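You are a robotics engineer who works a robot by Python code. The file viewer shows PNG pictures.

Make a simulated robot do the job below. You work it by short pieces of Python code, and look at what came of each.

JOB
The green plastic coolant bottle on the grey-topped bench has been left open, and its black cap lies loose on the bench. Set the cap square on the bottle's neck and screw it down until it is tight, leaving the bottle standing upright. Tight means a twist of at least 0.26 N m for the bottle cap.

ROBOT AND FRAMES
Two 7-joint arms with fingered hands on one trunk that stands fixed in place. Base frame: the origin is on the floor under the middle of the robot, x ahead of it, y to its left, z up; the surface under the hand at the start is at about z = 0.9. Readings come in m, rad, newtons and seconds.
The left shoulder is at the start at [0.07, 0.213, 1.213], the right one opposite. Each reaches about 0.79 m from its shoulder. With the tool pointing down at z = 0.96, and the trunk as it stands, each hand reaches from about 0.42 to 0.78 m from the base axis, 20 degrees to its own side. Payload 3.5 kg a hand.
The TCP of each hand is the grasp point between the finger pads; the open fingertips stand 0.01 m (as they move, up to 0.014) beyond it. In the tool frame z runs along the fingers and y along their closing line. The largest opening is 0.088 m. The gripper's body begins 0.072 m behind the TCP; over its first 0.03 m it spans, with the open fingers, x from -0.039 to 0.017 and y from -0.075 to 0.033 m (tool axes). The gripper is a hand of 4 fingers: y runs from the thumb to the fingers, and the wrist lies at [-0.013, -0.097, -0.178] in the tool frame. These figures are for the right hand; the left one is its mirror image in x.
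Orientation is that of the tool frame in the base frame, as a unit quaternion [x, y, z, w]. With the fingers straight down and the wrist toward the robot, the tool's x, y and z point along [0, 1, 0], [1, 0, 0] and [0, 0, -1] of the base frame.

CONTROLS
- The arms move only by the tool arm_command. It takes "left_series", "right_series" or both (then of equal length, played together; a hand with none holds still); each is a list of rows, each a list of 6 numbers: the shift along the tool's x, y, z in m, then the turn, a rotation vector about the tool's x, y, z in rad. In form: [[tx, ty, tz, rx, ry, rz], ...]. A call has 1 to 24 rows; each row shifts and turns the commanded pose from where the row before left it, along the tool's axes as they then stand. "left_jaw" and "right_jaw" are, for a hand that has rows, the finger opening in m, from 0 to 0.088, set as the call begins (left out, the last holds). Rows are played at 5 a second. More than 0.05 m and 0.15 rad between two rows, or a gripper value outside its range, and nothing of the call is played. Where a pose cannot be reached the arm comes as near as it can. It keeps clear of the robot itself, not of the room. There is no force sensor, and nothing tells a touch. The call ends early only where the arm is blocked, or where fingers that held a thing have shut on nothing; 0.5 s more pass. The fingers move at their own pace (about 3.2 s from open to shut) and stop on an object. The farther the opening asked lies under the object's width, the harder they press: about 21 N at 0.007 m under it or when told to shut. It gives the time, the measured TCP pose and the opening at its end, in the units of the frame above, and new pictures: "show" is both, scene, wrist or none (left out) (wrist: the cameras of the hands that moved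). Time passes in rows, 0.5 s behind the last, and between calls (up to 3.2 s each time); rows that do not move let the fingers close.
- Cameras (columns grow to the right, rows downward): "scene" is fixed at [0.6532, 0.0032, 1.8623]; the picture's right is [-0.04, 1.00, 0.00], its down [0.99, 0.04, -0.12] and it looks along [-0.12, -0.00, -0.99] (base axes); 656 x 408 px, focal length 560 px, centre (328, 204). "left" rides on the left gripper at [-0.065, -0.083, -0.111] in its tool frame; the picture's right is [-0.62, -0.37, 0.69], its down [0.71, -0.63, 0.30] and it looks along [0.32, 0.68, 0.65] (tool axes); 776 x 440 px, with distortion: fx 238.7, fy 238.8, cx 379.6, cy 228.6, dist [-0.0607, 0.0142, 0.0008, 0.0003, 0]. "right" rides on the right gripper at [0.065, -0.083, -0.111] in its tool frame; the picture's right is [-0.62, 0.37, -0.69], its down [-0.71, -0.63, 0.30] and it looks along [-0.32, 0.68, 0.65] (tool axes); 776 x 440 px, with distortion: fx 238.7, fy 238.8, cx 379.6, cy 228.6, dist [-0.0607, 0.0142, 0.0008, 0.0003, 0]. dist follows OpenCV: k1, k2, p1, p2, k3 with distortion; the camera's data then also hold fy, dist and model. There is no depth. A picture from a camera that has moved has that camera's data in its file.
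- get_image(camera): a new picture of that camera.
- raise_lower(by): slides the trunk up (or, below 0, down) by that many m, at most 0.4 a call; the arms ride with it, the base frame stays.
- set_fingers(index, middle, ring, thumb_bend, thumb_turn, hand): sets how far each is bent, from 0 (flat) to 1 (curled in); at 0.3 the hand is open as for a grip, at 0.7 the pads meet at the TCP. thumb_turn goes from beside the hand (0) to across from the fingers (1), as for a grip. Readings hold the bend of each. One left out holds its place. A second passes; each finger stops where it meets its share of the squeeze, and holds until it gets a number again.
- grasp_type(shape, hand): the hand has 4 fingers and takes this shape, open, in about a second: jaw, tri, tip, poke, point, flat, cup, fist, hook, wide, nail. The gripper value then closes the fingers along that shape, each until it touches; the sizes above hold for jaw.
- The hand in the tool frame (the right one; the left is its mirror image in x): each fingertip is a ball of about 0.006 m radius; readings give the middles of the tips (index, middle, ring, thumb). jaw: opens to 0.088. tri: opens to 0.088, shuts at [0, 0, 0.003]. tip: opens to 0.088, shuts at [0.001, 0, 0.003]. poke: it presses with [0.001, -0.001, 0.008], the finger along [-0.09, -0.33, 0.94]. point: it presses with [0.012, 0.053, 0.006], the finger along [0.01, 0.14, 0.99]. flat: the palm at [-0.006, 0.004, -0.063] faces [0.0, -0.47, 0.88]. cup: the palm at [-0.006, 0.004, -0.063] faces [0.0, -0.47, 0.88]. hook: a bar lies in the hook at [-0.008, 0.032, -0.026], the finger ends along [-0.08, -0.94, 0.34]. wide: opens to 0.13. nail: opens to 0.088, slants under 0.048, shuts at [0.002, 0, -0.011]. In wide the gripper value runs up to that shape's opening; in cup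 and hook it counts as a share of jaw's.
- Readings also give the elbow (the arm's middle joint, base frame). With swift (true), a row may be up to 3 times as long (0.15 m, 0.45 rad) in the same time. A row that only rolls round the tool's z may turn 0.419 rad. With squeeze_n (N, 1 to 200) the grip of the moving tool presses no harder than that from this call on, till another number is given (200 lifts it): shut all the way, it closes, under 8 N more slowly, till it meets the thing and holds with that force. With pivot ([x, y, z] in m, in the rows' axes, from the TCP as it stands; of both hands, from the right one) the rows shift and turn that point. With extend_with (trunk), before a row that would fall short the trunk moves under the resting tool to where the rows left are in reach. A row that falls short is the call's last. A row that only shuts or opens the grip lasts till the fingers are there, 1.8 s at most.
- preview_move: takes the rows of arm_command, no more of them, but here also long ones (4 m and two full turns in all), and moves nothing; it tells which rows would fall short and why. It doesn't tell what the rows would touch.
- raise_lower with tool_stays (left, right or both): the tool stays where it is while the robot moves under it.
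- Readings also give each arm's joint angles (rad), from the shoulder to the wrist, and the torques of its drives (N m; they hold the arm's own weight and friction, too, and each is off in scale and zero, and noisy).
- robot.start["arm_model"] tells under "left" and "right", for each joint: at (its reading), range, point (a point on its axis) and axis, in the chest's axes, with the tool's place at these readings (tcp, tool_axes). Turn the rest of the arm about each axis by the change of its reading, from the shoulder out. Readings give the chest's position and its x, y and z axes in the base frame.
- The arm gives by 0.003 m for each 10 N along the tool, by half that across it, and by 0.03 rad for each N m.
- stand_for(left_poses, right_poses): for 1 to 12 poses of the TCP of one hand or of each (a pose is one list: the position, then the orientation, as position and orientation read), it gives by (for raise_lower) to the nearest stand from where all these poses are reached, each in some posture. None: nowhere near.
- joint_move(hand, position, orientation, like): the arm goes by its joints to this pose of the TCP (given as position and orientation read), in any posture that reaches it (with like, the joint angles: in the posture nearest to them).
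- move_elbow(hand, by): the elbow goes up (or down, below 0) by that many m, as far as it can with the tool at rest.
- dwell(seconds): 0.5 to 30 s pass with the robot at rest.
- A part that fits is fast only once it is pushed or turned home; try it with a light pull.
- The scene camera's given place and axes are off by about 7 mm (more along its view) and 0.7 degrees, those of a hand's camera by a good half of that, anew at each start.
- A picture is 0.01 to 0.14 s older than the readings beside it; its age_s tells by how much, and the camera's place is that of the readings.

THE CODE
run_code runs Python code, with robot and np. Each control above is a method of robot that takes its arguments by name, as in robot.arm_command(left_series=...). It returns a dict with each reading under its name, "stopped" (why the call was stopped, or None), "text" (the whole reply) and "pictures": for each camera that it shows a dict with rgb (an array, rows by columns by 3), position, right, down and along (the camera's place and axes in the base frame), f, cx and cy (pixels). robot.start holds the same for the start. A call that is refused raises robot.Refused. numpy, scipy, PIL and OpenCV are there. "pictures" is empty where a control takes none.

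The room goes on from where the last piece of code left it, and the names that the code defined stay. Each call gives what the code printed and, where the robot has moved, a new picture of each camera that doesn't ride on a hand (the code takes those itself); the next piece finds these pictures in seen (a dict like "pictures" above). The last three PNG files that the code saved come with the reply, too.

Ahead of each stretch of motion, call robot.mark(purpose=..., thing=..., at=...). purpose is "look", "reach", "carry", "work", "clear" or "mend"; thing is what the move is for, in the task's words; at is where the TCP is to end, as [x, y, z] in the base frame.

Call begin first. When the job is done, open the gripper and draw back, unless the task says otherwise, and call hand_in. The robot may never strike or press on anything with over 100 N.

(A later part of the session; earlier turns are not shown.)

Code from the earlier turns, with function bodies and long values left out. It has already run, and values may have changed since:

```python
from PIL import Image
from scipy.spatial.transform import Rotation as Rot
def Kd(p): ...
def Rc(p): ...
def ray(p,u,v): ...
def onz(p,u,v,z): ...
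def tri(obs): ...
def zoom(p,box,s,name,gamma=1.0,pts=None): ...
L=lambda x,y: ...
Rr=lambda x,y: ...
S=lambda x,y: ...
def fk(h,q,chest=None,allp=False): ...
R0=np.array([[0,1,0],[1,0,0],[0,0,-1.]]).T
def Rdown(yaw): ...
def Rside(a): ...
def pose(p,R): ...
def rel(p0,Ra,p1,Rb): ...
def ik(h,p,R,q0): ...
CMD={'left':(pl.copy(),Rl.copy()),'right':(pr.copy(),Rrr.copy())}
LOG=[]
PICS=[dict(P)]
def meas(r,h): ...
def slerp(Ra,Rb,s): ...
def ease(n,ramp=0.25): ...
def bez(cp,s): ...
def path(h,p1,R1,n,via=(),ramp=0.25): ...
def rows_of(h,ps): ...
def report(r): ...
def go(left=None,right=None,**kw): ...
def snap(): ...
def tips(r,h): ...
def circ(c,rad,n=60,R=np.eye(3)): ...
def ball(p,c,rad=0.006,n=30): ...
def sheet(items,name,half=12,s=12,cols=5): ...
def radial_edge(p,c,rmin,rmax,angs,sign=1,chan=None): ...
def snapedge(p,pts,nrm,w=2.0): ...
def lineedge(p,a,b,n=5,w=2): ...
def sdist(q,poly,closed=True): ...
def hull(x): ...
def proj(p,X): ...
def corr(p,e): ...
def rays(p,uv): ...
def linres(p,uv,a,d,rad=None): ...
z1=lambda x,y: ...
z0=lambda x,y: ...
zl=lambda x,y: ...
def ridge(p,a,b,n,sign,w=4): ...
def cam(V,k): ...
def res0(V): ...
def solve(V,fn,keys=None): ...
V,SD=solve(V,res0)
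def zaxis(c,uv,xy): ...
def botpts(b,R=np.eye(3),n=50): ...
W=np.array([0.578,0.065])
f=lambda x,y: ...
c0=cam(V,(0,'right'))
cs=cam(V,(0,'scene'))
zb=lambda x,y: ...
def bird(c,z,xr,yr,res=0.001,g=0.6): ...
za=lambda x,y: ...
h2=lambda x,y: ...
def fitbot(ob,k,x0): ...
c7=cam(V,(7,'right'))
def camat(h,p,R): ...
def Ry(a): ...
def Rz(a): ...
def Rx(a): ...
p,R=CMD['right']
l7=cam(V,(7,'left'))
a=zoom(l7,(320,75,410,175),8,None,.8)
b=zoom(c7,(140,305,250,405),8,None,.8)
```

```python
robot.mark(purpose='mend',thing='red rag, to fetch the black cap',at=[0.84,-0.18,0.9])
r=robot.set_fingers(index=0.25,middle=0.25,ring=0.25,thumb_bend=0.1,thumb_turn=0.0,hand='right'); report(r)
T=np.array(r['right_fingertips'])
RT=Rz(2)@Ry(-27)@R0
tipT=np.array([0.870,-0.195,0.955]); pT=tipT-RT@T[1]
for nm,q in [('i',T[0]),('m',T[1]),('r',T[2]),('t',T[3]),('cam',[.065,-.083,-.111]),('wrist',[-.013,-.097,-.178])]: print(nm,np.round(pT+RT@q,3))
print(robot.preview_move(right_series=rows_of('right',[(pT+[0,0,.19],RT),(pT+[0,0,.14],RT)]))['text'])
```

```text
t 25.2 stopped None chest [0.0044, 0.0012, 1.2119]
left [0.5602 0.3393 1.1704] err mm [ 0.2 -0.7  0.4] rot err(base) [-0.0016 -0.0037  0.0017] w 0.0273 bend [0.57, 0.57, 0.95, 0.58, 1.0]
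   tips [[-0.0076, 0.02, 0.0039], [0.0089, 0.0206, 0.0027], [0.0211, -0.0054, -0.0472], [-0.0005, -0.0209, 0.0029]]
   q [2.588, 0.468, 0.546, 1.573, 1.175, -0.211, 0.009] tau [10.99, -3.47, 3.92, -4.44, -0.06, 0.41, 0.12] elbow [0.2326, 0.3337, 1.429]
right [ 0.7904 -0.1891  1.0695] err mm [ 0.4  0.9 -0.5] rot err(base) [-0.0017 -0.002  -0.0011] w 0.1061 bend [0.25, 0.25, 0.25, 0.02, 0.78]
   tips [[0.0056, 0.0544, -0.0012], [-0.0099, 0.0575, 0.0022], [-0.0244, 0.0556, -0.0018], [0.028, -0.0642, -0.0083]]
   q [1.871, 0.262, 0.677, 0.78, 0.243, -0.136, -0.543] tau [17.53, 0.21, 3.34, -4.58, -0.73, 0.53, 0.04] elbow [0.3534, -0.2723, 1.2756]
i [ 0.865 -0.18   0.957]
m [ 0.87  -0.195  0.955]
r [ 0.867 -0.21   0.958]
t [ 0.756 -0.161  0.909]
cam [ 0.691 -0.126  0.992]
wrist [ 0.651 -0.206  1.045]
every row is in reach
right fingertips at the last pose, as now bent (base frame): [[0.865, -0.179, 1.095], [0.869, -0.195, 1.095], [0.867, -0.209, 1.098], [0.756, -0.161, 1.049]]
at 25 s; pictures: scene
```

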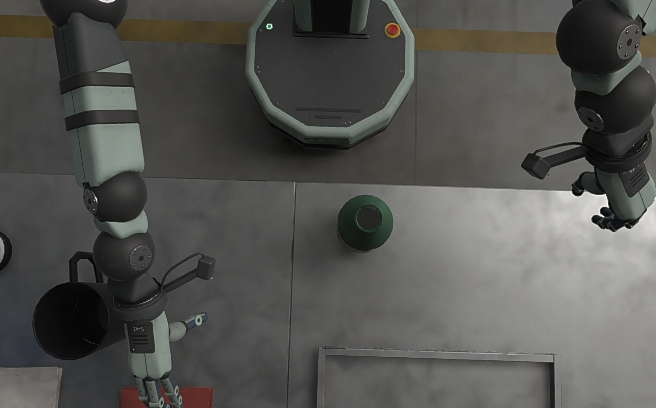

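```python
r=go(right=path('right',pT+[0,0,.21],RT,6))
def lift(by,**kw):
    r=robot.raise_lower(by=by,**kw)
    for h in ('left','right'): CMD[h]=(meas(r,h)[0],CMD[h][1])
    LOG.append(r); report(r); return r
r=lift(-0.19)
D=snap()
```

```text
t 27.6 stopped None chest [0.0044, 0.0014, 1.2119]
left [0.5601 0.3395 1.1705] err mm [ 0.1 -0.5  0.5] rot err(base) [-0.0016 -0.0037  0.0017] w 0.0273 bend [0.57, 0.57, 0.95, 0.58, 1.0]
   tips [[-0.0076, 0.02, 0.0039], [0.0089, 0.0206, 0.0027], [0.0211, -0.0054, -0.0472], [-0.0005, -0.0209, 0.0029]]
   q [2.588, 0.468, 0.546, 1.573, 1.175, -0.211, 0.009] tau [10.64, -3.73, 3.94, -4.73, -0.09, 0.41, 0.11] elbow [0.2326, 0.3337, 1.429]
right [ 0.8171 -0.1875  1.1406] err mm [-0.4 -0.6 -0.3] rot err(base) [-0.0001  0.0015 -0.0044] w 0.1256 bend [0.26, 0.25, 0.25, 0.07, 0.13]
   tips [[0.0056, 0.0544, -0.0012], [-0.0099, 0.0575, 0.0022], [-0.0227, 0.0565, -0.002], [0.0883, -0.0425, -0.0621]]
   q [1.916, 0.12, 0.595, 0.59, 0.318, -0.161, -0.576] tau [17.14, 1.0, 2.17, -4.72, -0.67, 0.7, 0.01] elbow [0.3558, -0.2322, 1.2917]
t 30.6 stopped None chest [0.0029, -0.0006, 1.0225]
left [0.5585 0.339  0.9811] err mm [0. 0. 0.] rot err(base) [-0.0005 -0.0063  0.0017] w 0.0273 bend [0.57, 0.57, 0.95, 0.58, 1.0]
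   tips [[-0.0076, 0.02, 0.0039], [0.0089, 0.0206, 0.0027], [0.0211, -0.0054, -0.0472], [-0.0005, -0.0209, 0.0029]]
   q [2.587, 0.471, 0.553, 1.571, 1.18, -0.206, 0.007] tau [10.3, -3.29, 4.03, -4.52, -0.17, 0.51, 0.14] elbow [0.234, 0.329, 1.2387]
right [ 0.8171 -0.1858  0.9519] err mm [0. 0. 0.] rot err(base) [-0.0001  0.0015 -0.0044] w 0.1292 bend [0.26, 0.25, 0.25, 0.1, 0.0]
   tips [[0.0056, 0.0544, -0.0012], [-0.0099, 0.0575, 0.0022], [-0.0227, 0.0565, -0.002], [0.091, -0.0357, -0.0737]]
   q [1.906, 0.126, 0.628, 0.579, 0.333, -0.157, -0.607] tau [17.25, 0.14, 2.45, -4.93, -0.77, 0.58, 0.06] elbow [0.3541, -0.2316, 1.0988]
at 31 s; pictures: scene, left.png, right.png
```

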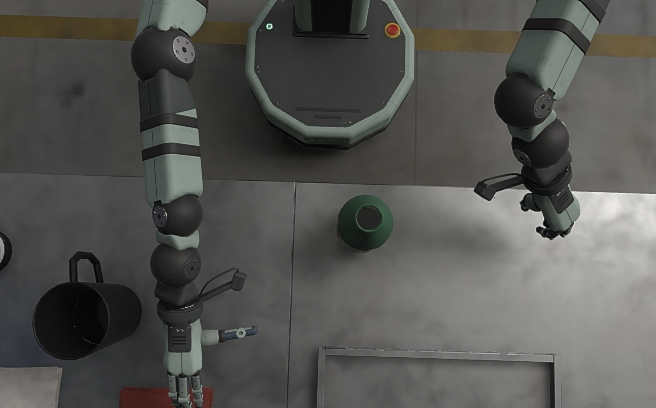

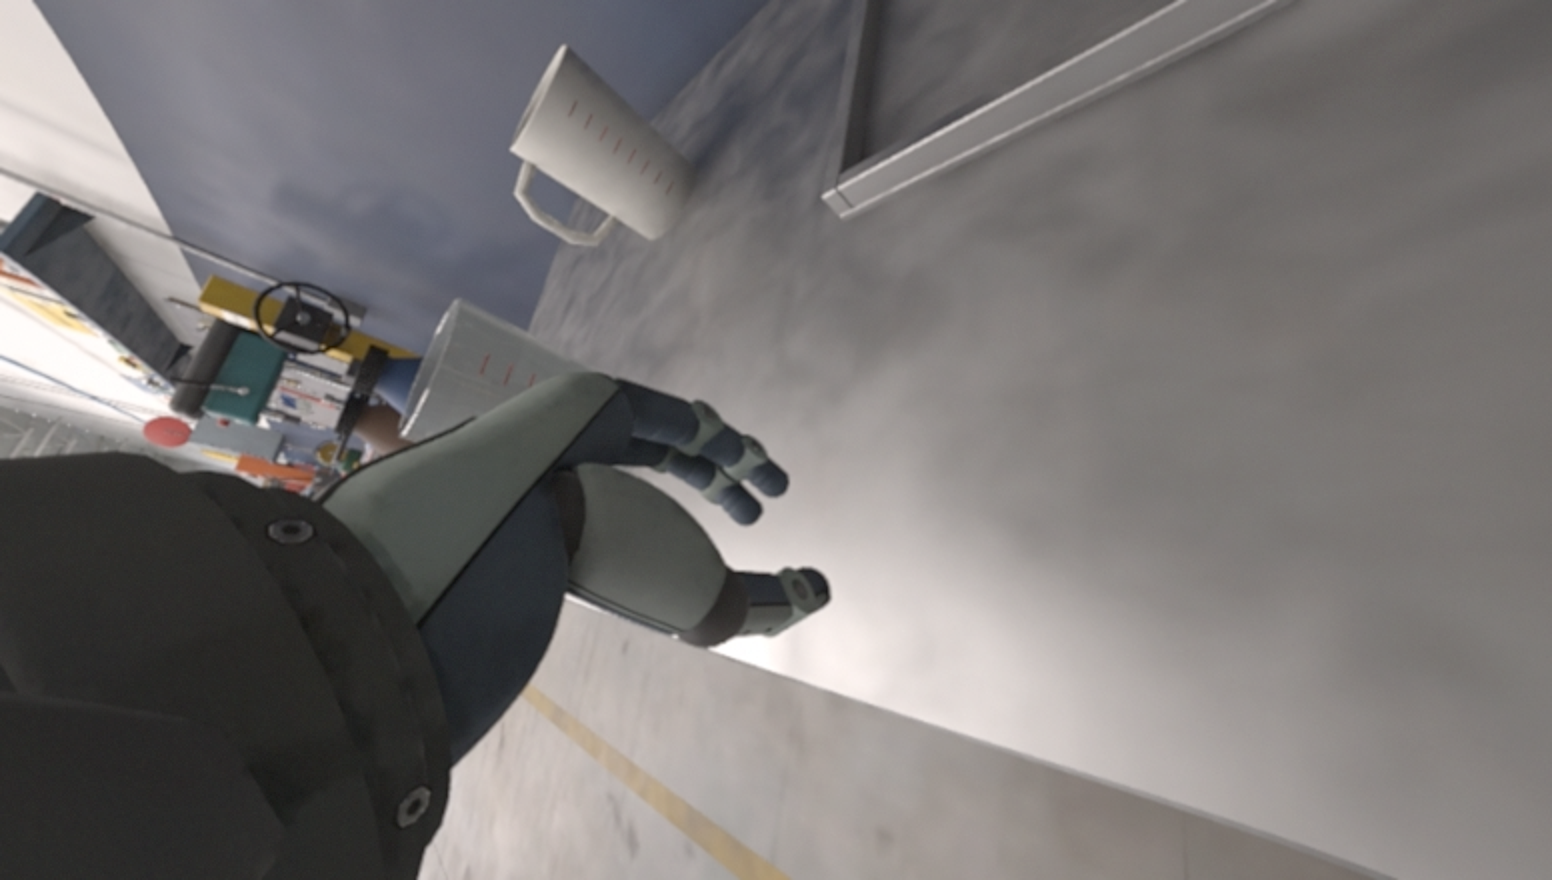

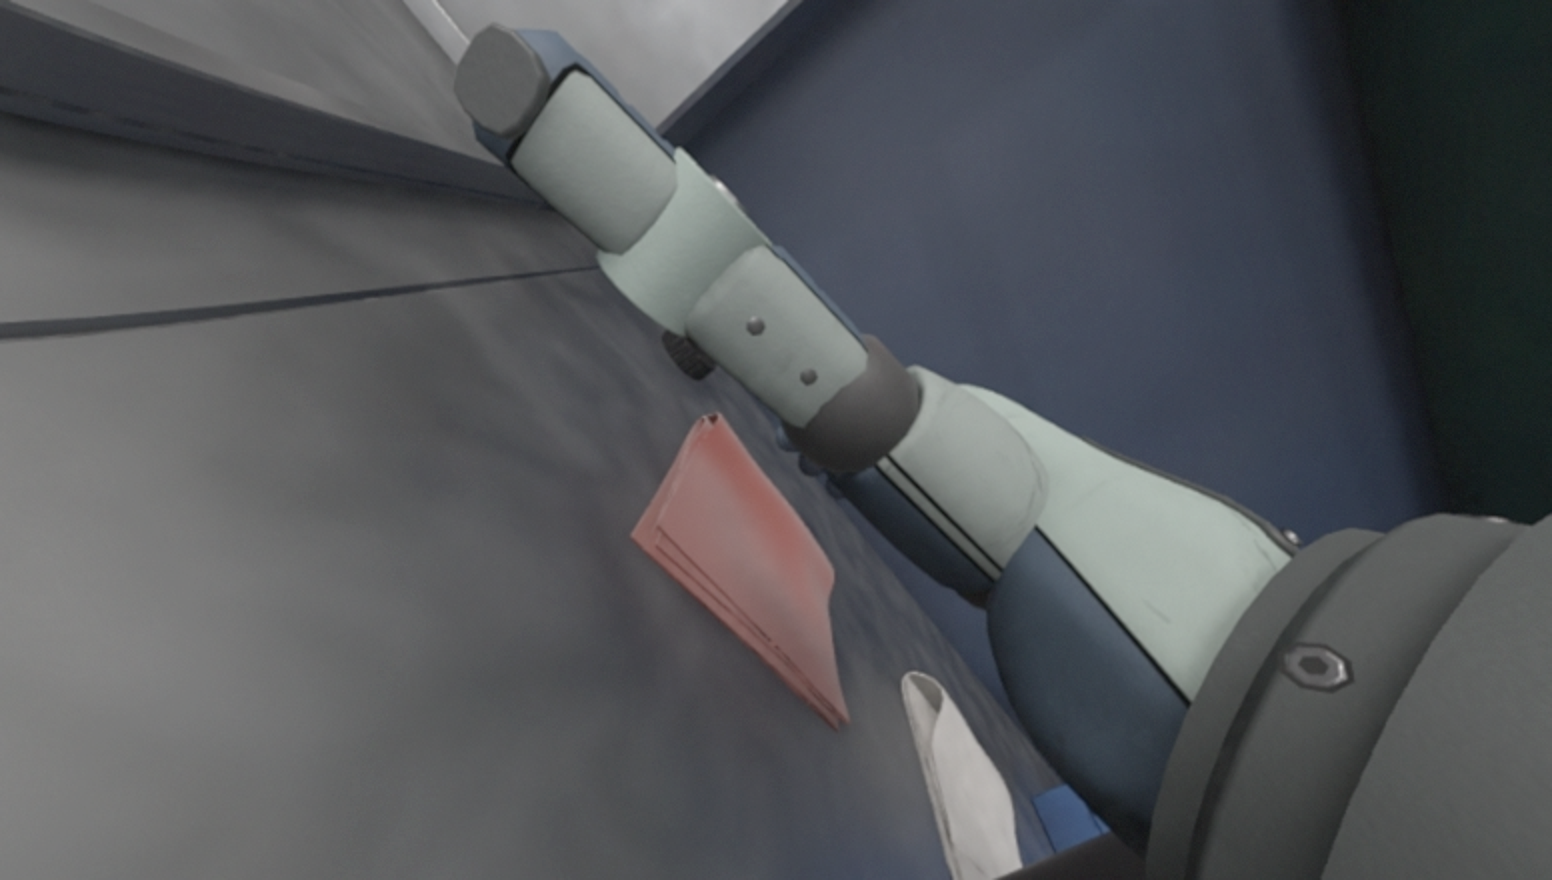

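```python
T=np.array(r['right_fingertips'])
for pitch in (27,30,32,34):
    RT=Rz(1)@Ry(-pitch)@R0
    pT=np.array([0.881,-0.205,0.906])-RT@T[1]
    pv=robot.preview_move(right_series=rows_of('right',[(pT+[0,0,.02],RT),(pT,RT)]))
    print(pitch,pv['text'][:100],np.round(pT+RT@[.065,-.083,-.111],3),np.round(pT+RT@T[3],3),np.round(pT+RT@[-.013,-.097,-.178],3))
    if 'every row is in reach' in pv['text']: break
else: raise SystemExit
r=go(right=path('right',pT+[0,0,.019],RT,5))
r=go(right=path('right',pT+[0,0,.014],RT,1))
D=snap()
```

```text
27 every row is in reach
right fingertips at the last pose, as now bent (base frame): [[0.876, -0.191,  [ 0.703 -0.133  0.943] [ 0.762 -0.106  0.931] [ 0.662 -0.212  0.996]
t 31.9 stopped None chest [0.0032, -0.0007, 1.0224]
left [0.5585 0.339  0.9797] err mm [ 0.   0.  -1.4] rot err(base) [ 0.0003 -0.0045  0.0017] w 0.0273 bend [0.57, 0.57, 0.95, 0.58, 1.0]
   tips [[-0.0076, 0.02, 0.0039], [0.0089, 0.0206, 0.0027], [0.0211, -0.0054, -0.0472], [-0.0005, -0.0209, 0.0029]]
   q [2.585, 0.471, 0.553, 1.571, 1.18, -0.206, 0.007] tau [11.04, -3.44, 4.25, -4.46, -0.04, 0.43, 0.09] elbow [0.234, 0.329, 1.2387]
right [ 0.8286 -0.1976  0.8987] err mm [-0.  -1.6 -2.2] rot err(base) [-0.0002  0.0015  0.0014] w 0.1291 bend [0.26, 0.25, 0.25, 0.09, 0.0]
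   tips [[0.0056, 0.0544, -0.0012], [-0.0099, 0.0575, 0.0022], [-0.0227, 0.0565, -0.002], [0.091, -0.0357, -0.0737]]
   q [1.721, 0.07, 0.59, 0.349, 0.262, -0.201, -0.593] tau [17.97, 0.49, 1.42, -5.28, -0.73, 0.61, 0.08] elbow [0.3657, -0.2201, 1.0457]
t 32.6 stopped None chest [0.0033, -0.0007, 1.0225]
left [0.5587 0.3391 0.9795] err mm [ 0.2  0.1 -1.6] rot err(base) [-0.0016 -0.0037  0.0017] w 0.0273 bend [0.57, 0.57, 0.95, 0.58, 1.0]
   tips [[-0.0076, 0.02, 0.0039], [0.0089, 0.0206, 0.0027], [0.0211, -0.0054, -0.0472], [-0.0005, -0.0209, 0.0029]]
   q [2.585, 0.471, 0.553, 1.571, 1.18, -0.206, 0.007] tau [10.94, -3.79, 3.95, -4.23, -0.04, 0.46, 0.11] elbow [0.234, 0.329, 1.2387]
right [ 0.8287 -0.1975  0.8945] err mm [ 0.1 -1.5 -1.4] rot err(base) [-0.0015  0.0001  0.0011] w 0.1292 bend [0.26, 0.25, 0.25, 0.09, 0.0]
   tips [[0.0056, 0.0544, -0.0012], [-0.0099, 0.0575, 0.0022], [-0.0227, 0.0565, -0.002], [0.091, -0.0357, -0.0737]]
   q [1.705, 0.068, 0.586, 0.333, 0.253, -0.202, -0.593] tau [17.87, 0.59, 1.3, -4.85, -0.74, 0.55, 0.08] elbow [0.3657, -0.2167, 1.0402]
at 33 s; pictures: scene, left.png, right.png
```

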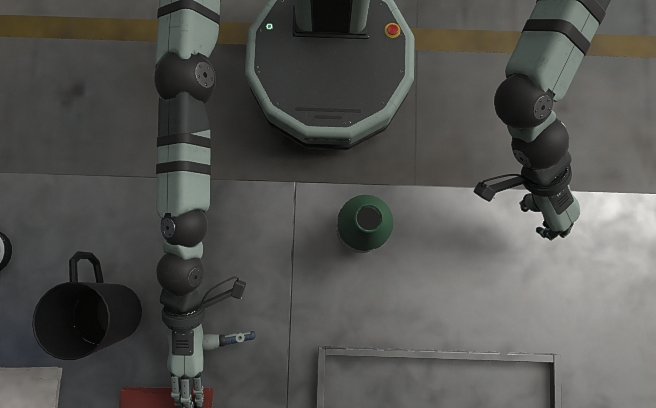

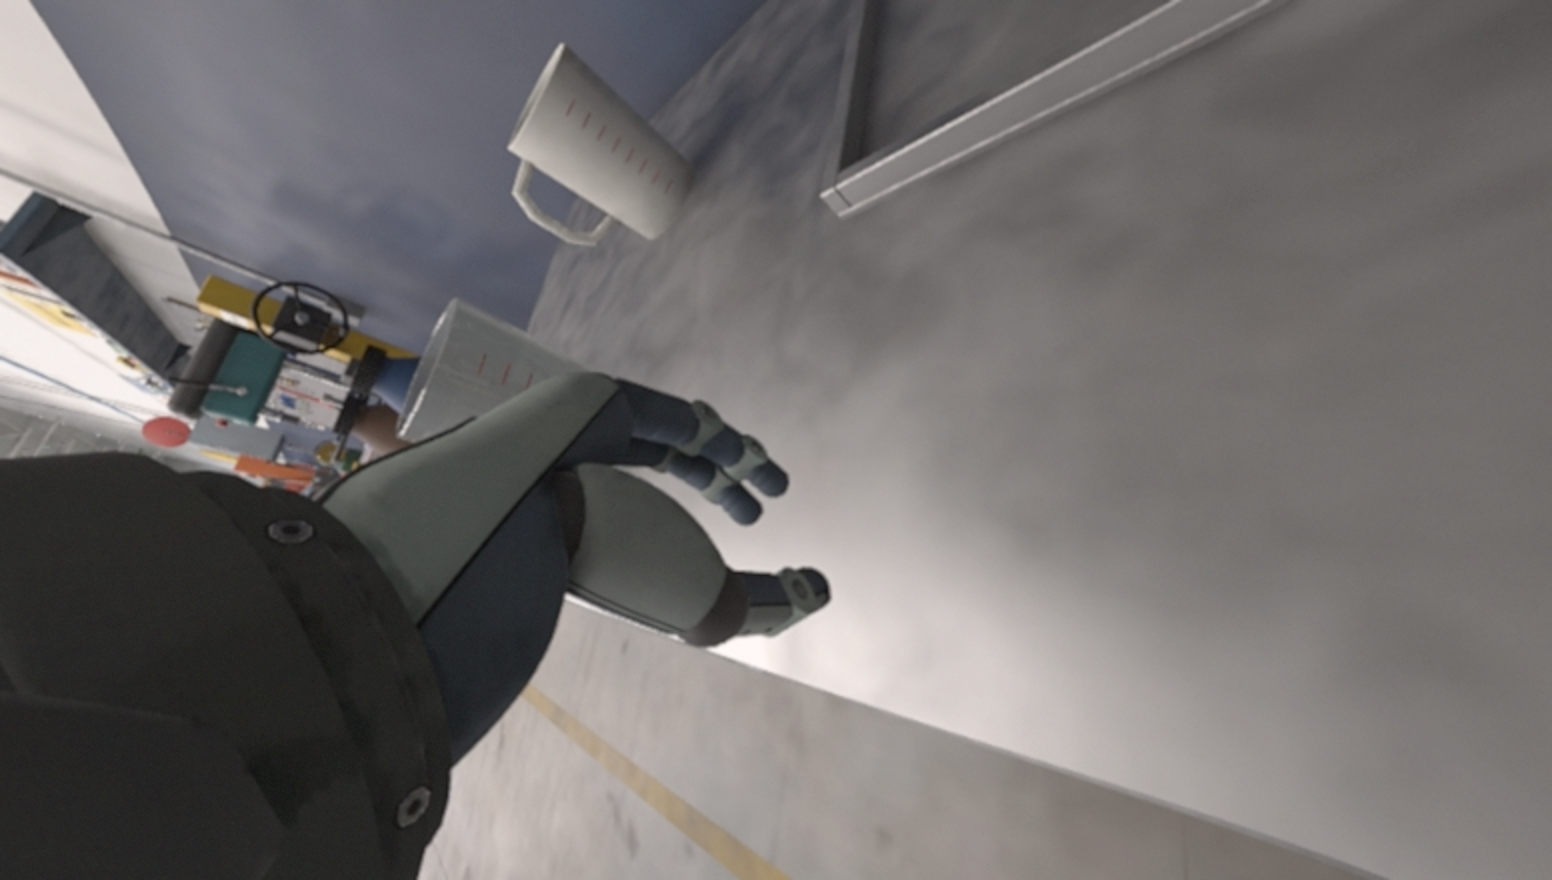

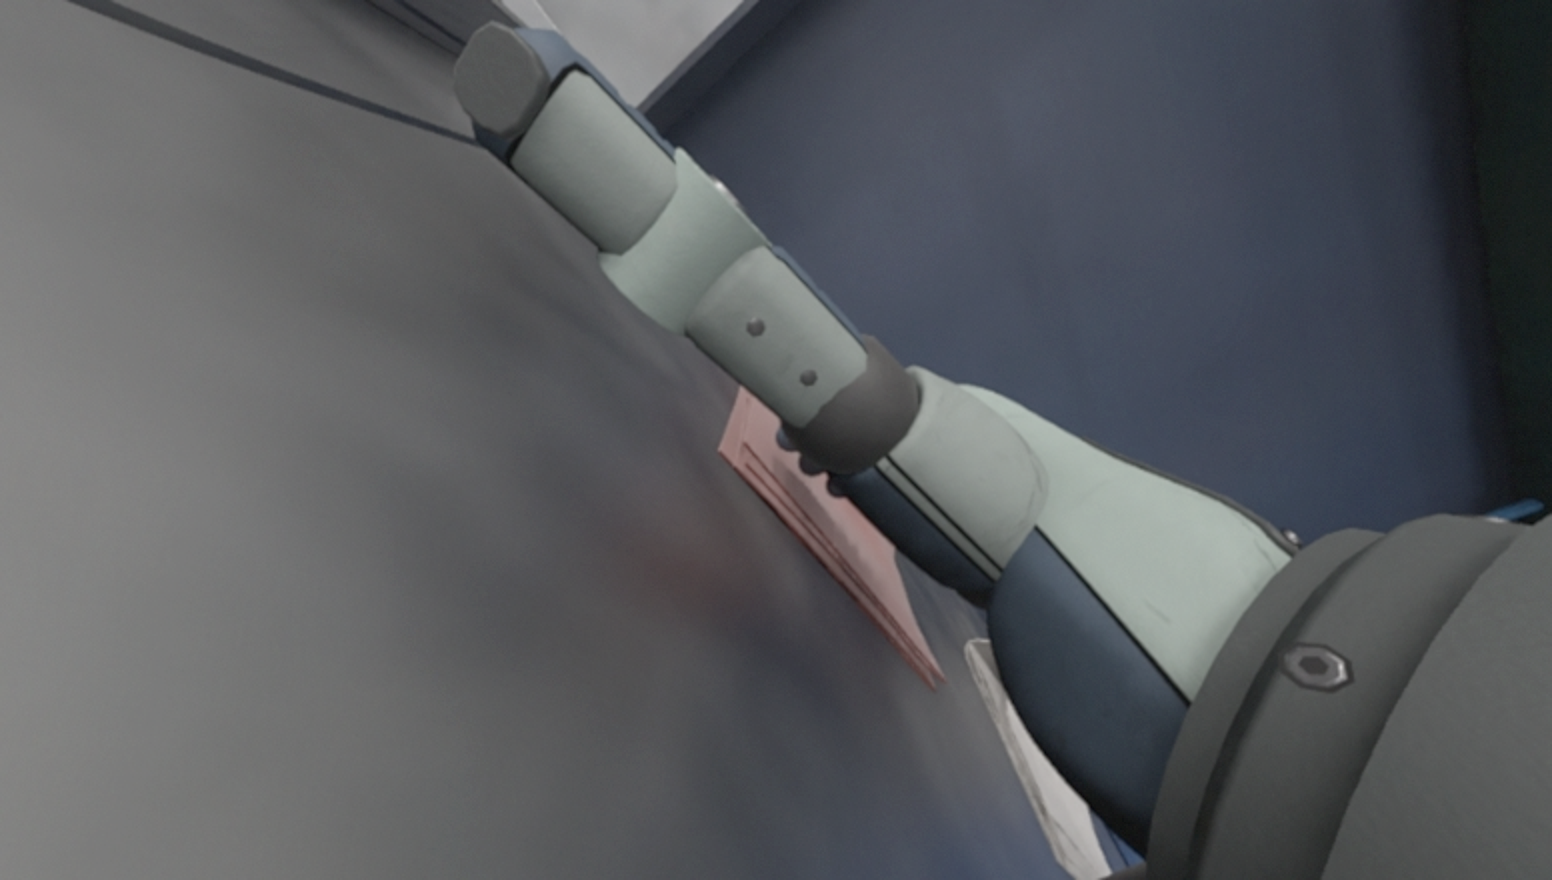

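```python
SHOW=['right']
def report(r):
    print('t',r.get('time_s'),'stopped',r['stopped'],'chest',r.get('chest position'))
    for h in SHOW:
        p,R=meas(r,h)
        print(h,p,'err mm',np.round((p-CMD[h][0])*1000,1),'rot',np.round(Rot.from_matrix(R@CMD[h][1].T).as_rotvec(),4),'w',r[h+'_width'],'bend',r[h+'_bend'])
        print('   tips',r[h+'_fingertips']); print('   q',r[h+'_joint angles'],'tau',r[h+'_joint torques'])
def snap(show=('right',)):
    D={c:robot.get_image(camera=c)['pictures'][c] for c in ['scene','left','right']}
    PICS.append(D)
    for c in show: zoom(D[c],(0,0,776,440),2,c+'.png',0.7)
    return {c:cam(V,(len(PICS)-1,c)) for c in D}
for dz in (.010,.007,.004,.001):
    r=go(right=path('right',pT+[0,0,dz],RT,1)); print(tips(r,'right')[:3,2]-.006)
    if r['right_joint torques'][0]<16.3: break
D=snap(()); zoom(D['right'],(330,170,530,370),5,'a.png',.7)
```

```text
t 33.4 stopped None chest [0.0031, -0.0007, 1.0225]
right [ 0.8287 -0.1982  0.8912] err mm [ 0.1 -2.2 -0.7] rot [-0.0015  0.0001  0.0011] w 0.1292 bend [0.26, 0.25, 0.25, 0.09, 0.0]
   tips [[0.0056, 0.0544, -0.0012], [-0.0099, 0.0575, 0.0022], [-0.0227, 0.0565, -0.002], [0.091, -0.0357, -0.0737]]
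   q [1.688, 0.061, 0.583, 0.307, 0.25, -0.211, -0.592] tau [18.4, 1.09, 1.55, -5.14, -0.58, 0.57, 0.0]
[0.91094981 0.90935093 0.91265934]
t 34.6 stopped None chest [0.0031, -0.0007, 1.0225]
right [ 0.8287 -0.197   0.8883] err mm [ 0.1 -1.  -0.6] rot [-0.0002 -0.0012  0.0014] w 0.1294 bend [0.25, 0.25, 0.25, 0.08, 0.0]
   tips [[0.0056, 0.0544, -0.0012], [-0.0095, 0.0584, 0.0018], [-0.0227, 0.0565, -0.002], [0.091, -0.0357, -0.0737]]
   q [1.712, 0.082, 0.6, 0.379, 0.251, -0.164, -0.602] tau [17.15, 1.14, 1.8, -4.74, -0.53, 0.51, 0.04]
[0.90812396 0.90727562 0.90979703]
t 34.9 stopped None chest [0.003, -0.0004, 1.0225]
right [ 0.8281 -0.1974  0.8864] err mm [-0.5 -1.4  0.5] rot [-0.0025 -0.0043 -0.0006] w 0.1295 bend [0.25, 0.24, 0.25, 0.08, 0.0]
   tips [[0.0059, 0.0554, -0.0004], [-0.0095, 0.0584, 0.0018], [-0.0227, 0.0565, -0.002], [0.091, -0.0357, -0.0737]]
   q [1.698, 0.077, 0.597, 0.354, 0.246, -0.175, -0.6] tau [16.54, 0.71, 1.4, -4.41, -0.41, 0.26, 0.09]
[0.90610246 0.90556036 0.90810355]
t 35.3 stopped None chest [0.0031, 0.0016, 1.023]
right [ 0.8273 -0.1973  0.8845] err mm [-1.3 -1.3  1.6] rot [-0.0012 -0.0057 -0.0003] w 0.13 bend [0.25, 0.24, 0.25, 0.08, 0.0]
   tips [[0.0063, 0.0565, -0.0006], [-0.0092, 0.0589, 0.001], [-0.0227, 0.0565, -0.002], [0.091, -0.0357, -0.0737]]
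   q [1.7, 0.08, 0.599, 0.372, 0.243, -0.157, -0.6] tau [14.71, 0.91, 1.87, -3.39, -0.21, -0.04, 0.03]
[0.90496067 0.90466042 0.906241  ]
at 35 s; pictures: scene, a.png
```

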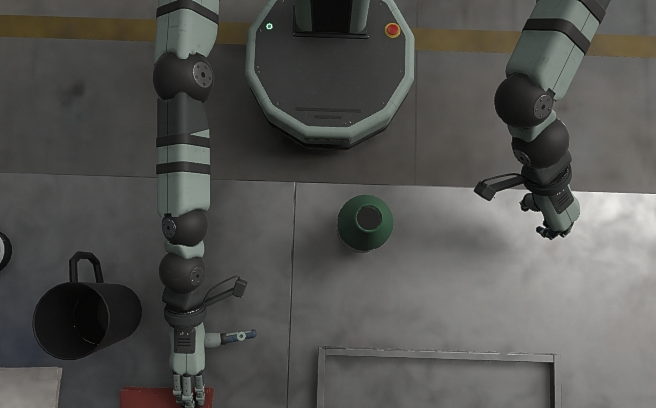

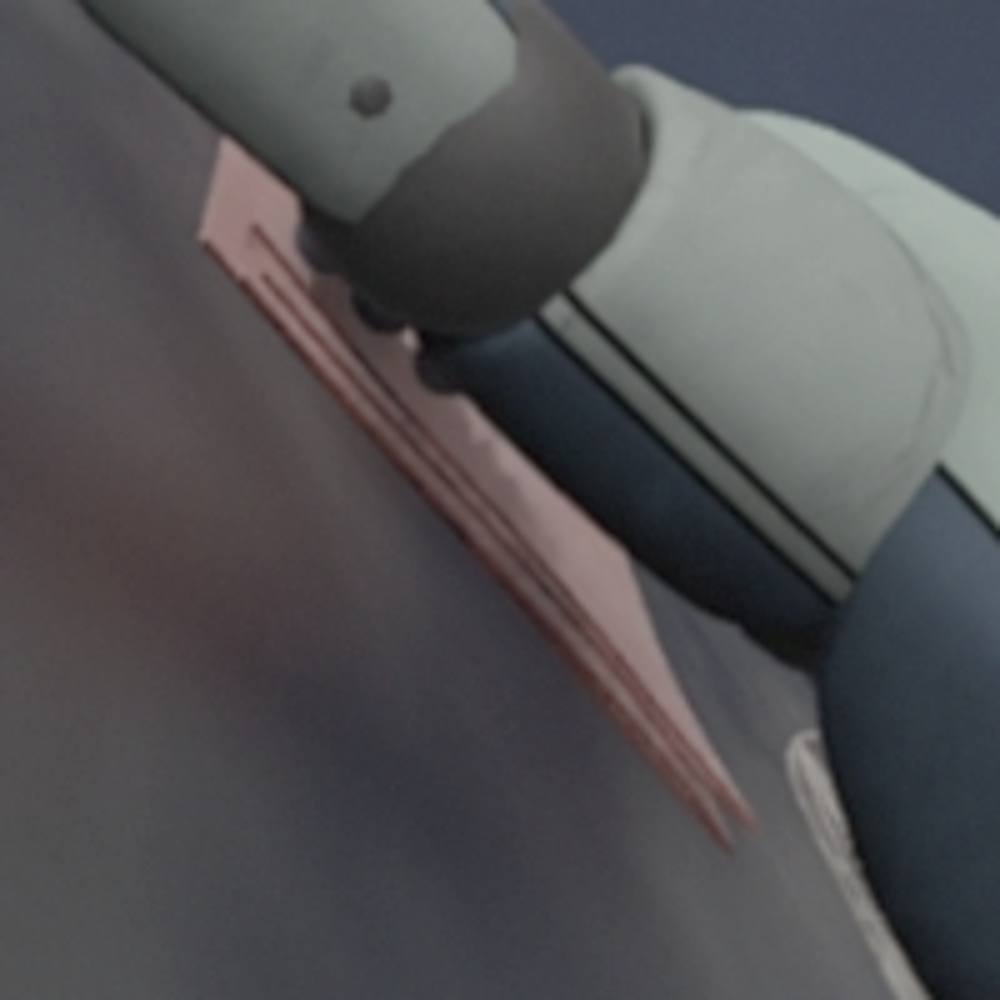

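```python
p=CMD['right'][0]
r=go(right=path('right',p+[-.04,.012,0],RT,5))
D=snap(); zoom(D['scene'],(90,300,270,408),6,'a.png',.7)
```

```text
t 36.6 stopped None chest [0.0033, 0.0015, 1.023]
right [ 0.7867 -0.1856  0.8833] err mm [-1.9 -1.6  0.4] rot [-0.0011 -0.0084 -0.0003] w 0.1301 bend [0.24, 0.23, 0.25, 0.08, 0.0]
   tips [[0.0061, 0.0558, -0.0013], [-0.0095, 0.0601, 0.0005], [-0.0244, 0.0572, -0.0023], [0.091, -0.0357, -0.0737]]
   q [1.934, 0.243, 0.628, 0.97, 0.283, 0.164, -0.565] tau [14.45, 0.43, 2.9, -3.25, 0.01, -0.2, 0.04]
at 37 s; pictures: scene, right.png, a.png
```

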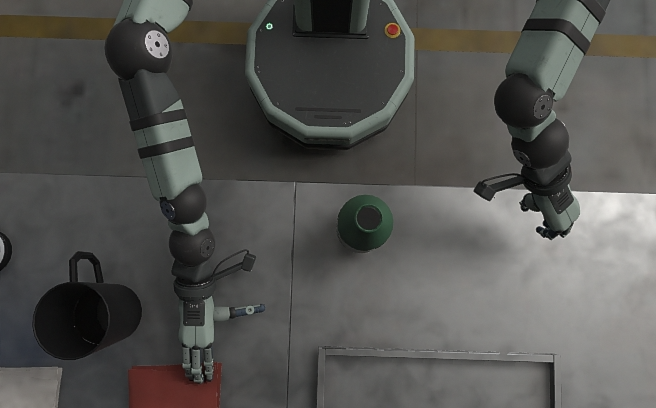

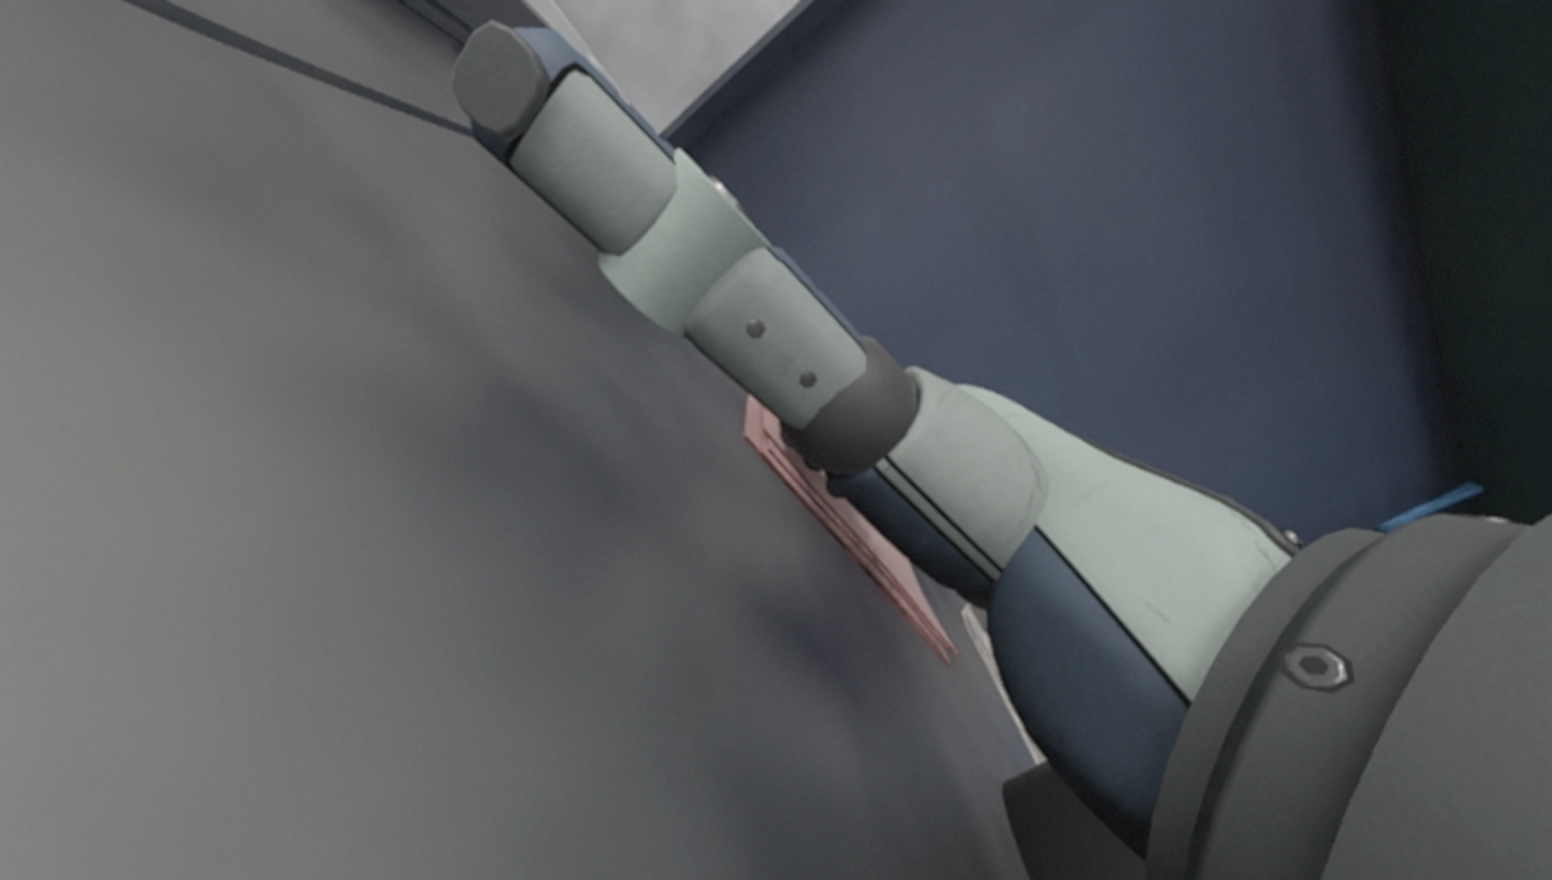

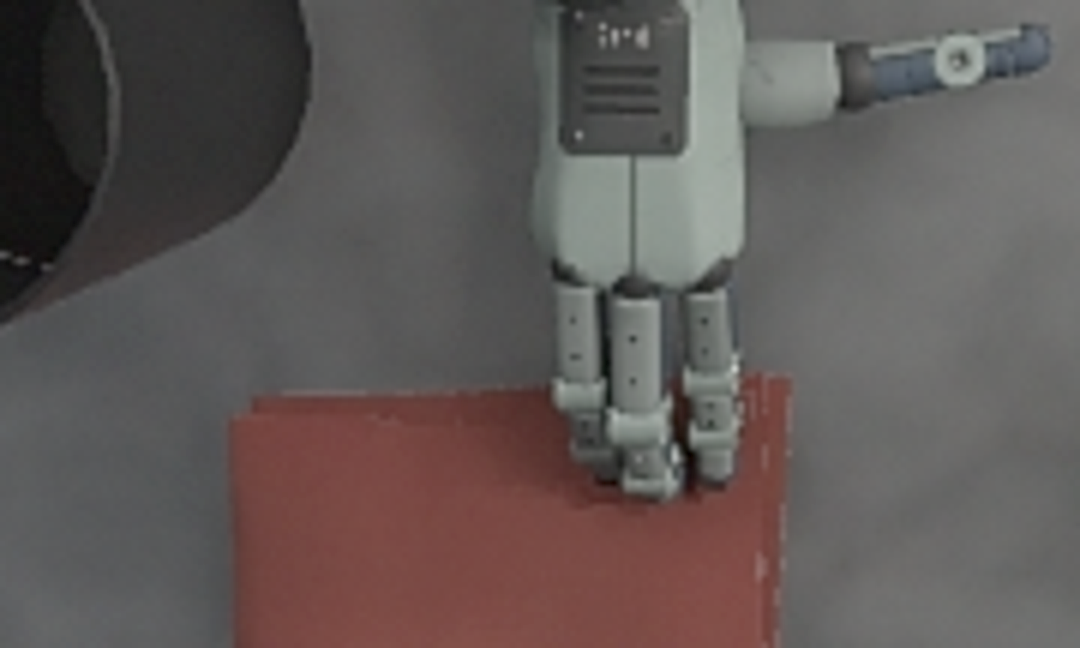

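```python
RAG0=np.array([[0.852,-0.169],[0.857,-0.323],[0.998,-0.322],[1.012,-0.178]])
Tm=T[:3].mean(0)
def tippath(cp,Ra,Rb,n,tp,ramp=.2):
    u=np.linspace(0,1,201); pts=np.array([bez(cp,s) for s in u]); d=np.r_[0,np.cumsum(np.linalg.norm(np.diff(pts,axis=0),axis=1))]+1e-9*u
    out=[]
    for s in ease(n,ramp):
        R=slerp(Ra,Rb,s); out.append((bez(cp,np.interp(s*d[-1],d,u))-R@tp,R))
    return out
p,R=CMD['right']; f0=p+R@Tm; print(f0)
R2=Rz(0)@Ry(-12)@R0
ps=tippath([f0,[.75,-.11,f0[2]],[.68,-.135,f0[2]],[.545,-.145,f0[2]]],R,R2,22,Tm)
pv=robot.preview_move(right_series=rows_of('right',ps));print(pv['text'])
print('min thumb-bottle',min(np.linalg.norm((a+b@T[3])[:2]-W) for a,b in ps),'cam',min(np.linalg.norm((a+b@[.065,-.083,-.111])[:2]-W) for a,b in ps))
if 'every row is in reach' in pv['text']:
    robot.mark(purpose='mend',thing='red rag, to fetch the black cap',at=ps[-1][0].tolist())
    r=go(right=ps)
    D=snap(); zoom(D['scene'],(120,150,360,340),6,'a.png',.7)
```

```text
[ 0.83861684 -0.19214146  0.90863676]
every row is in reach
right fingertips at the last pose, as now bent (base frame): [[0.544, -0.131, 0.908], [0.549, -0.147, 0.906], [0.545, -0.161, 0.909], [0.439, -0.046, 0.959]]
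min thumb-bottle 0.09975610284739538 cam 0.1305330199615449
t 41.5 stopped None chest [0.0026, 0.0016, 1.0226]
right [ 0.4876 -0.1364  0.8969] err mm [-2.6 -0.4  0.3] rot [-0.0016 -0.0159  0.0013] w 0.1302 bend [0.24, 0.22, 0.25, 0.07, 0.01]
   tips [[0.0061, 0.0558, -0.0013], [-0.0086, 0.0611, 0.0009], [-0.0229, 0.057, -0.0023], [0.091, -0.0357, -0.0737]]
   q [2.501, 0.456, 0.827, 2.297, 0.962, 0.414, 0.12] tau [6.8, -0.81, 2.91, -1.38, 0.11, -0.61, 0.05]
at 41 s; pictures: scene, right.png, a.png
```

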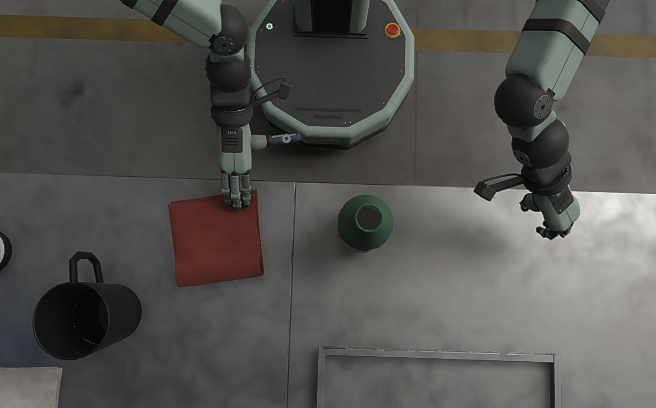

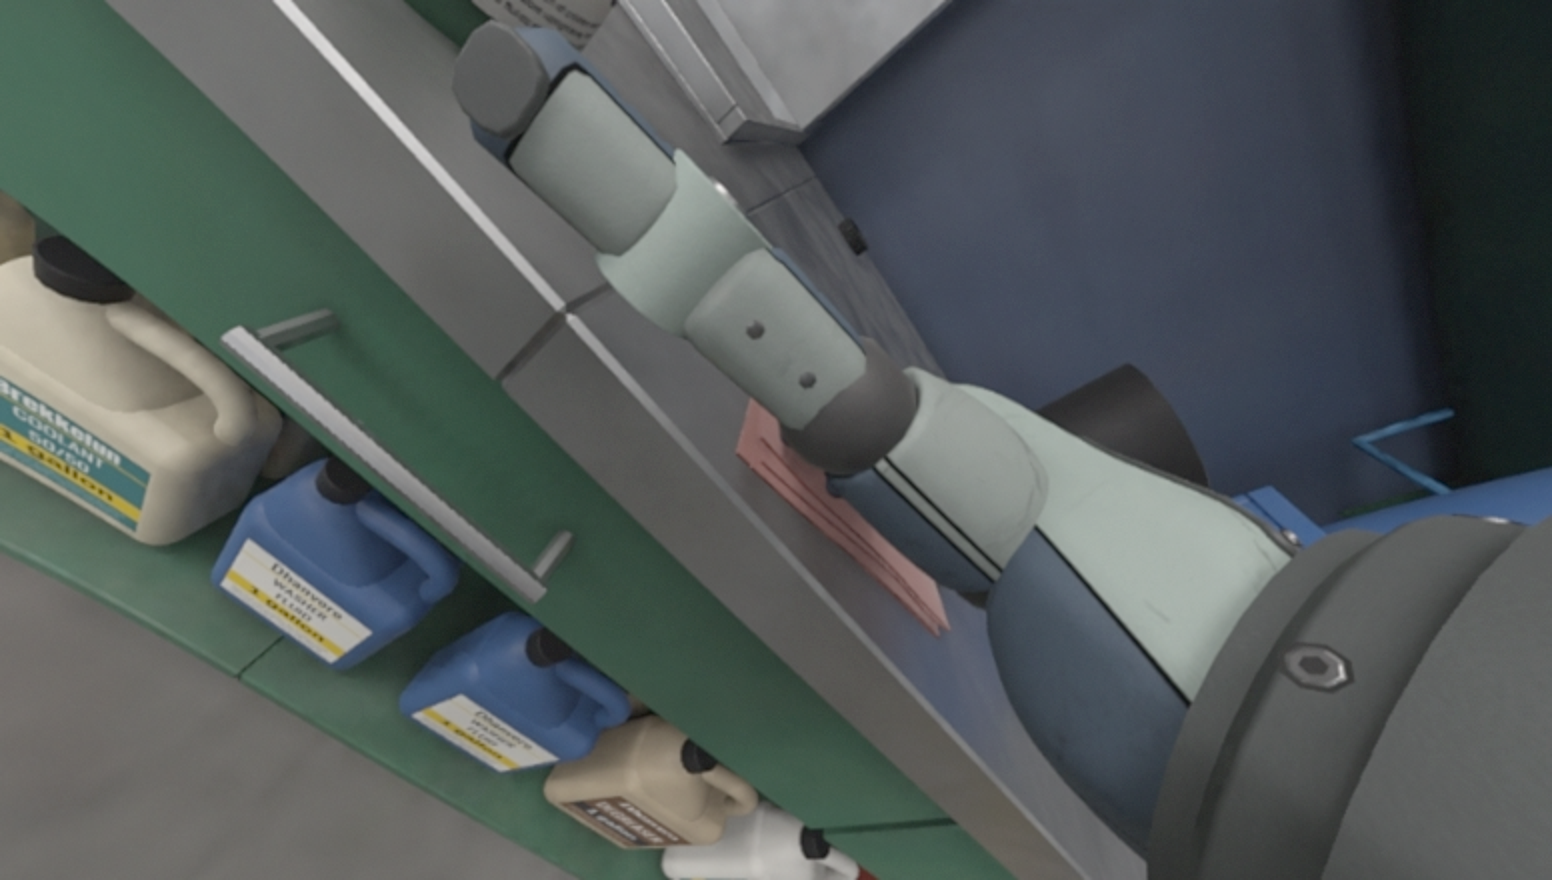

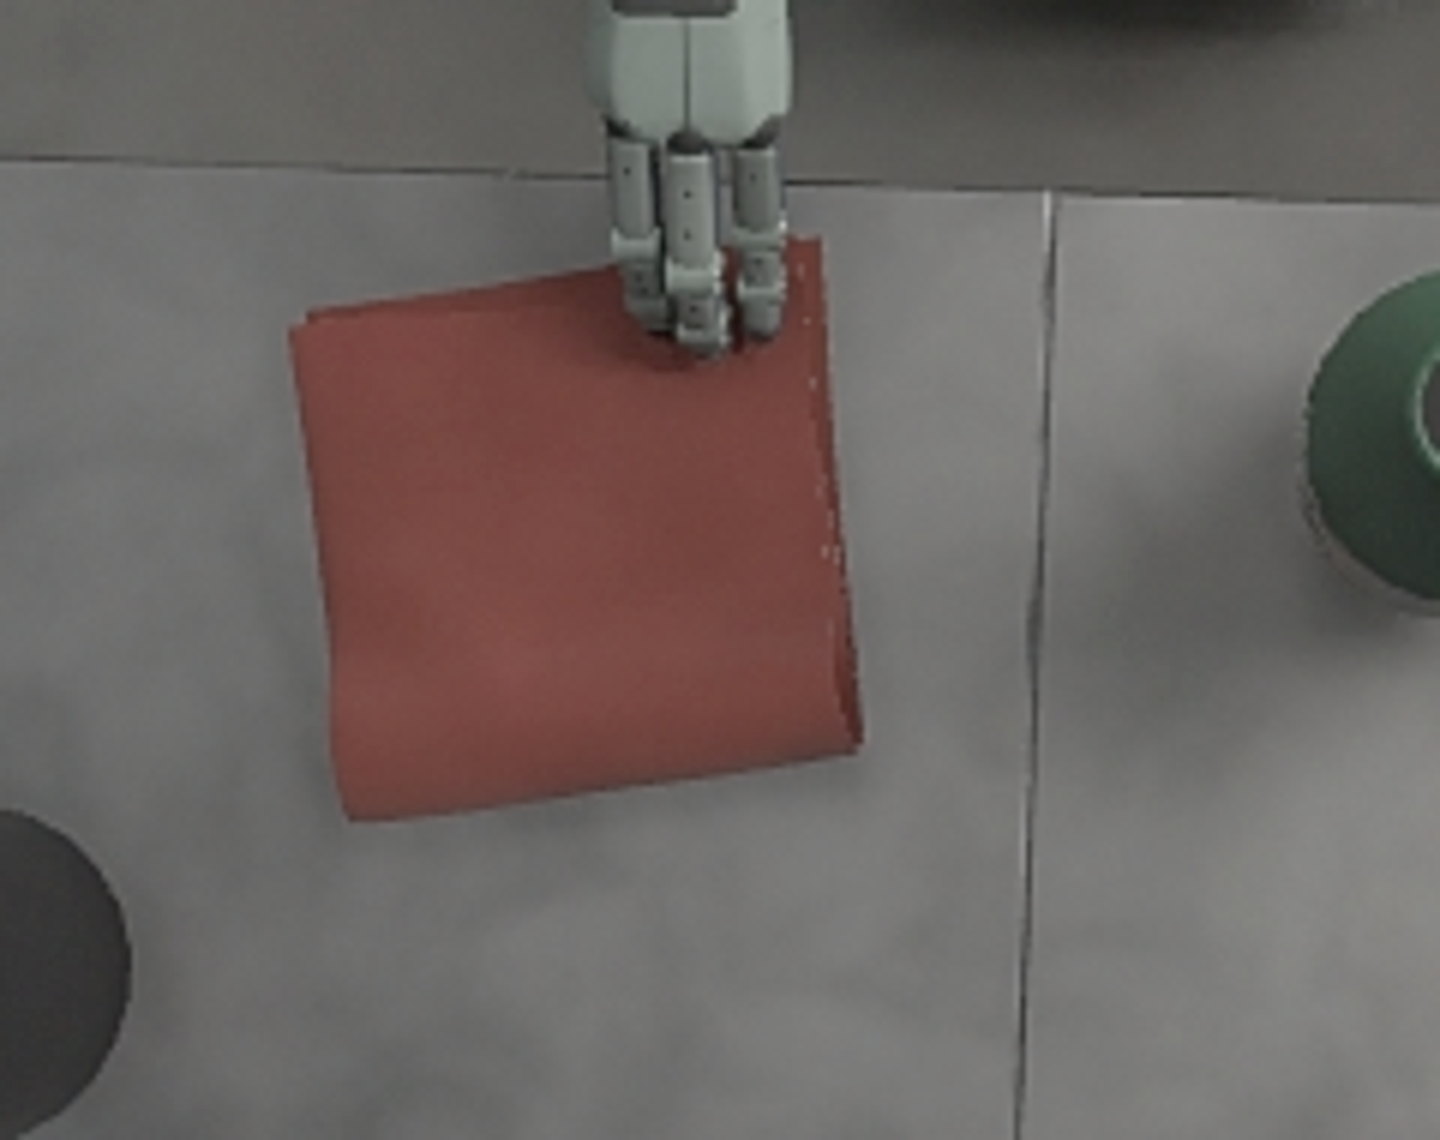

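```python
zs=lambda x,y:(120+x/6,150+y/6)
RC=np.array([onz(D['scene'],*zs(*q),z) for q,z in [((822,238),.903),((290,325),.908),((307,313),.903),((348,822),.912),((863,748),.908)]]);print(np.round(RC,4))
print('diag',np.linalg.norm((RC[0]-RC[3])[:2]),np.linalg.norm((RC[1]-RC[4])[:2]),np.linalg.norm((RC[2]-RC[4])[:2]))
print('edge',onz(D['scene'],*zs(600,177),.9),onz(D['scene'],*zs(1400,201),.9))
for L_ in LOG:
    p,R=meas(L_,'right'); pf,Rf=fk('right',L_['right_joint angles'],L_['chest position'])
    print(L_['time_s'],np.round((p-pf)*1000,1),np.round(Rot.from_matrix(R@Rf.T).as_rotvec(),3),L_['chest axes'][0])
print(len(PICS))
for kk in (7,8,9,len(PICS)-1):
    c=cam(V,(kk,'right')); print(kk,c['position'],proj(c,[[1.083,-.138,.909]]))
ims=[]
for kk in (7,8,9,len(PICS)-1):
    c=cam(V,(kk,'right')); u=proj(c,[[1.083,-.138,.909]])[0].astype(int)
    ims.append(zoom(c,(u[0]-20,u[1]-20,u[0]+20,u[1]+20),10,None,.5,proj(c,np.vstack([circ([1.083,-.138,.9005],.0241,30),circ([1.083,-.138,.918],.0241,30)]))))
Image.fromarray(np.hstack(ims)).save('a.png')
```

```text
[[ 0.5175 -0.116   0.903 ]
 [ 0.5488 -0.2665  0.908 ]
 [ 0.5446 -0.2633  0.903 ]
 [ 0.689  -0.2396  0.912 ]
 [ 0.6635 -0.0965  0.908 ]]
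diag 0.21140916269737353 0.20505184530391246 0.20478177452015775
edge [ 0.501499   -0.18175408  0.9       ] [0.50028913 0.051237   0.9       ]
6.5 [ 4.   1.3 -1.5] [0.002 0.004 0.   ] [1.0, 0.0, -0.0038]
8.3 [ 3.6 -0.6 -2. ] [ 0.003  0.005 -0.003] [1.0, 0.0, -0.0042]
10.4 [ 3.5 -0.5 -2.7] [0.002 0.005 0.002] [1.0, -0.0001, -0.0042]
12.3 [ 2.9  0.6 -4.4] [0.002 0.007 0.001] [1.0, 0.0, -0.0055]
16.6 [ 1.4  0.3 -0.7] [-0.     0.005 -0.001] [1.0, 0.0, -0.0034]
18.9 [ 2.8 -0.8 -0.2] [-0.003  0.001  0.   ] [1.0, 0.0, -0.0034]
23.9 [ 2.8  0.1 -1.6] [-0.002  0.004  0.001] [1.0, 0.0, -0.0039]
27.6 [ 3.6 -1.6 -4.2] [ 0.002  0.003 -0.001] [1.0, 0.0, -0.004]
30.6 [ 4.7  3.4 -2.3] [-0.     0.002  0.   ] [1.0, 0.0, -0.0037]
31.9 [ 3.4  0.2 -2.9] [-0.001  0.004  0.002] [1.0, 0.0, -0.004]
32.6 [ 2.9  1.7 -2. ] [-0.001  0.003  0.001] [1.0, 0.0, -0.0041]
33.4 [ 2.8  1.4 -1.4] [-0.001  0.002  0.002] [1.0, 0.0, -0.0039]
34.6 [ 4.   1.4 -2.4] [0.002 0.005 0.001] [1.0, 0.0, -0.0039]
34.9 [ 2.9  1.9 -2.1] [-0.002  0.002 -0.   ] [1.0, 0.0, -0.0038]
35.3 [ 2.1 -1.6 -2.2] [ 0.     0.004 -0.   ] [1.0, -0.0001, -0.003]
36.6 [ 2.9 -1.6 -3.5] [-0.003  0.005  0.001] [1.0, 0.0, -0.0032]
41.5 [ 2.  -0.6 -1.6] [-0.001  0.006  0.002] [1.0, 0.0, -0.0026]
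14
7 [0.45130649 0.01985324 1.05545337] [[445.23408894 152.22317509]]
8 [ 0.67375309 -0.13864864  1.15209737] [[325.70370283 211.75804634]]
9 [ 0.69279985 -0.1226905   1.01199275] [[343.77676022 174.59959445]]
13 [ 0.38440887 -0.06781207  0.98264728] [[427.0280474  117.33245177]]
at 41 s; pictures: a.png
```

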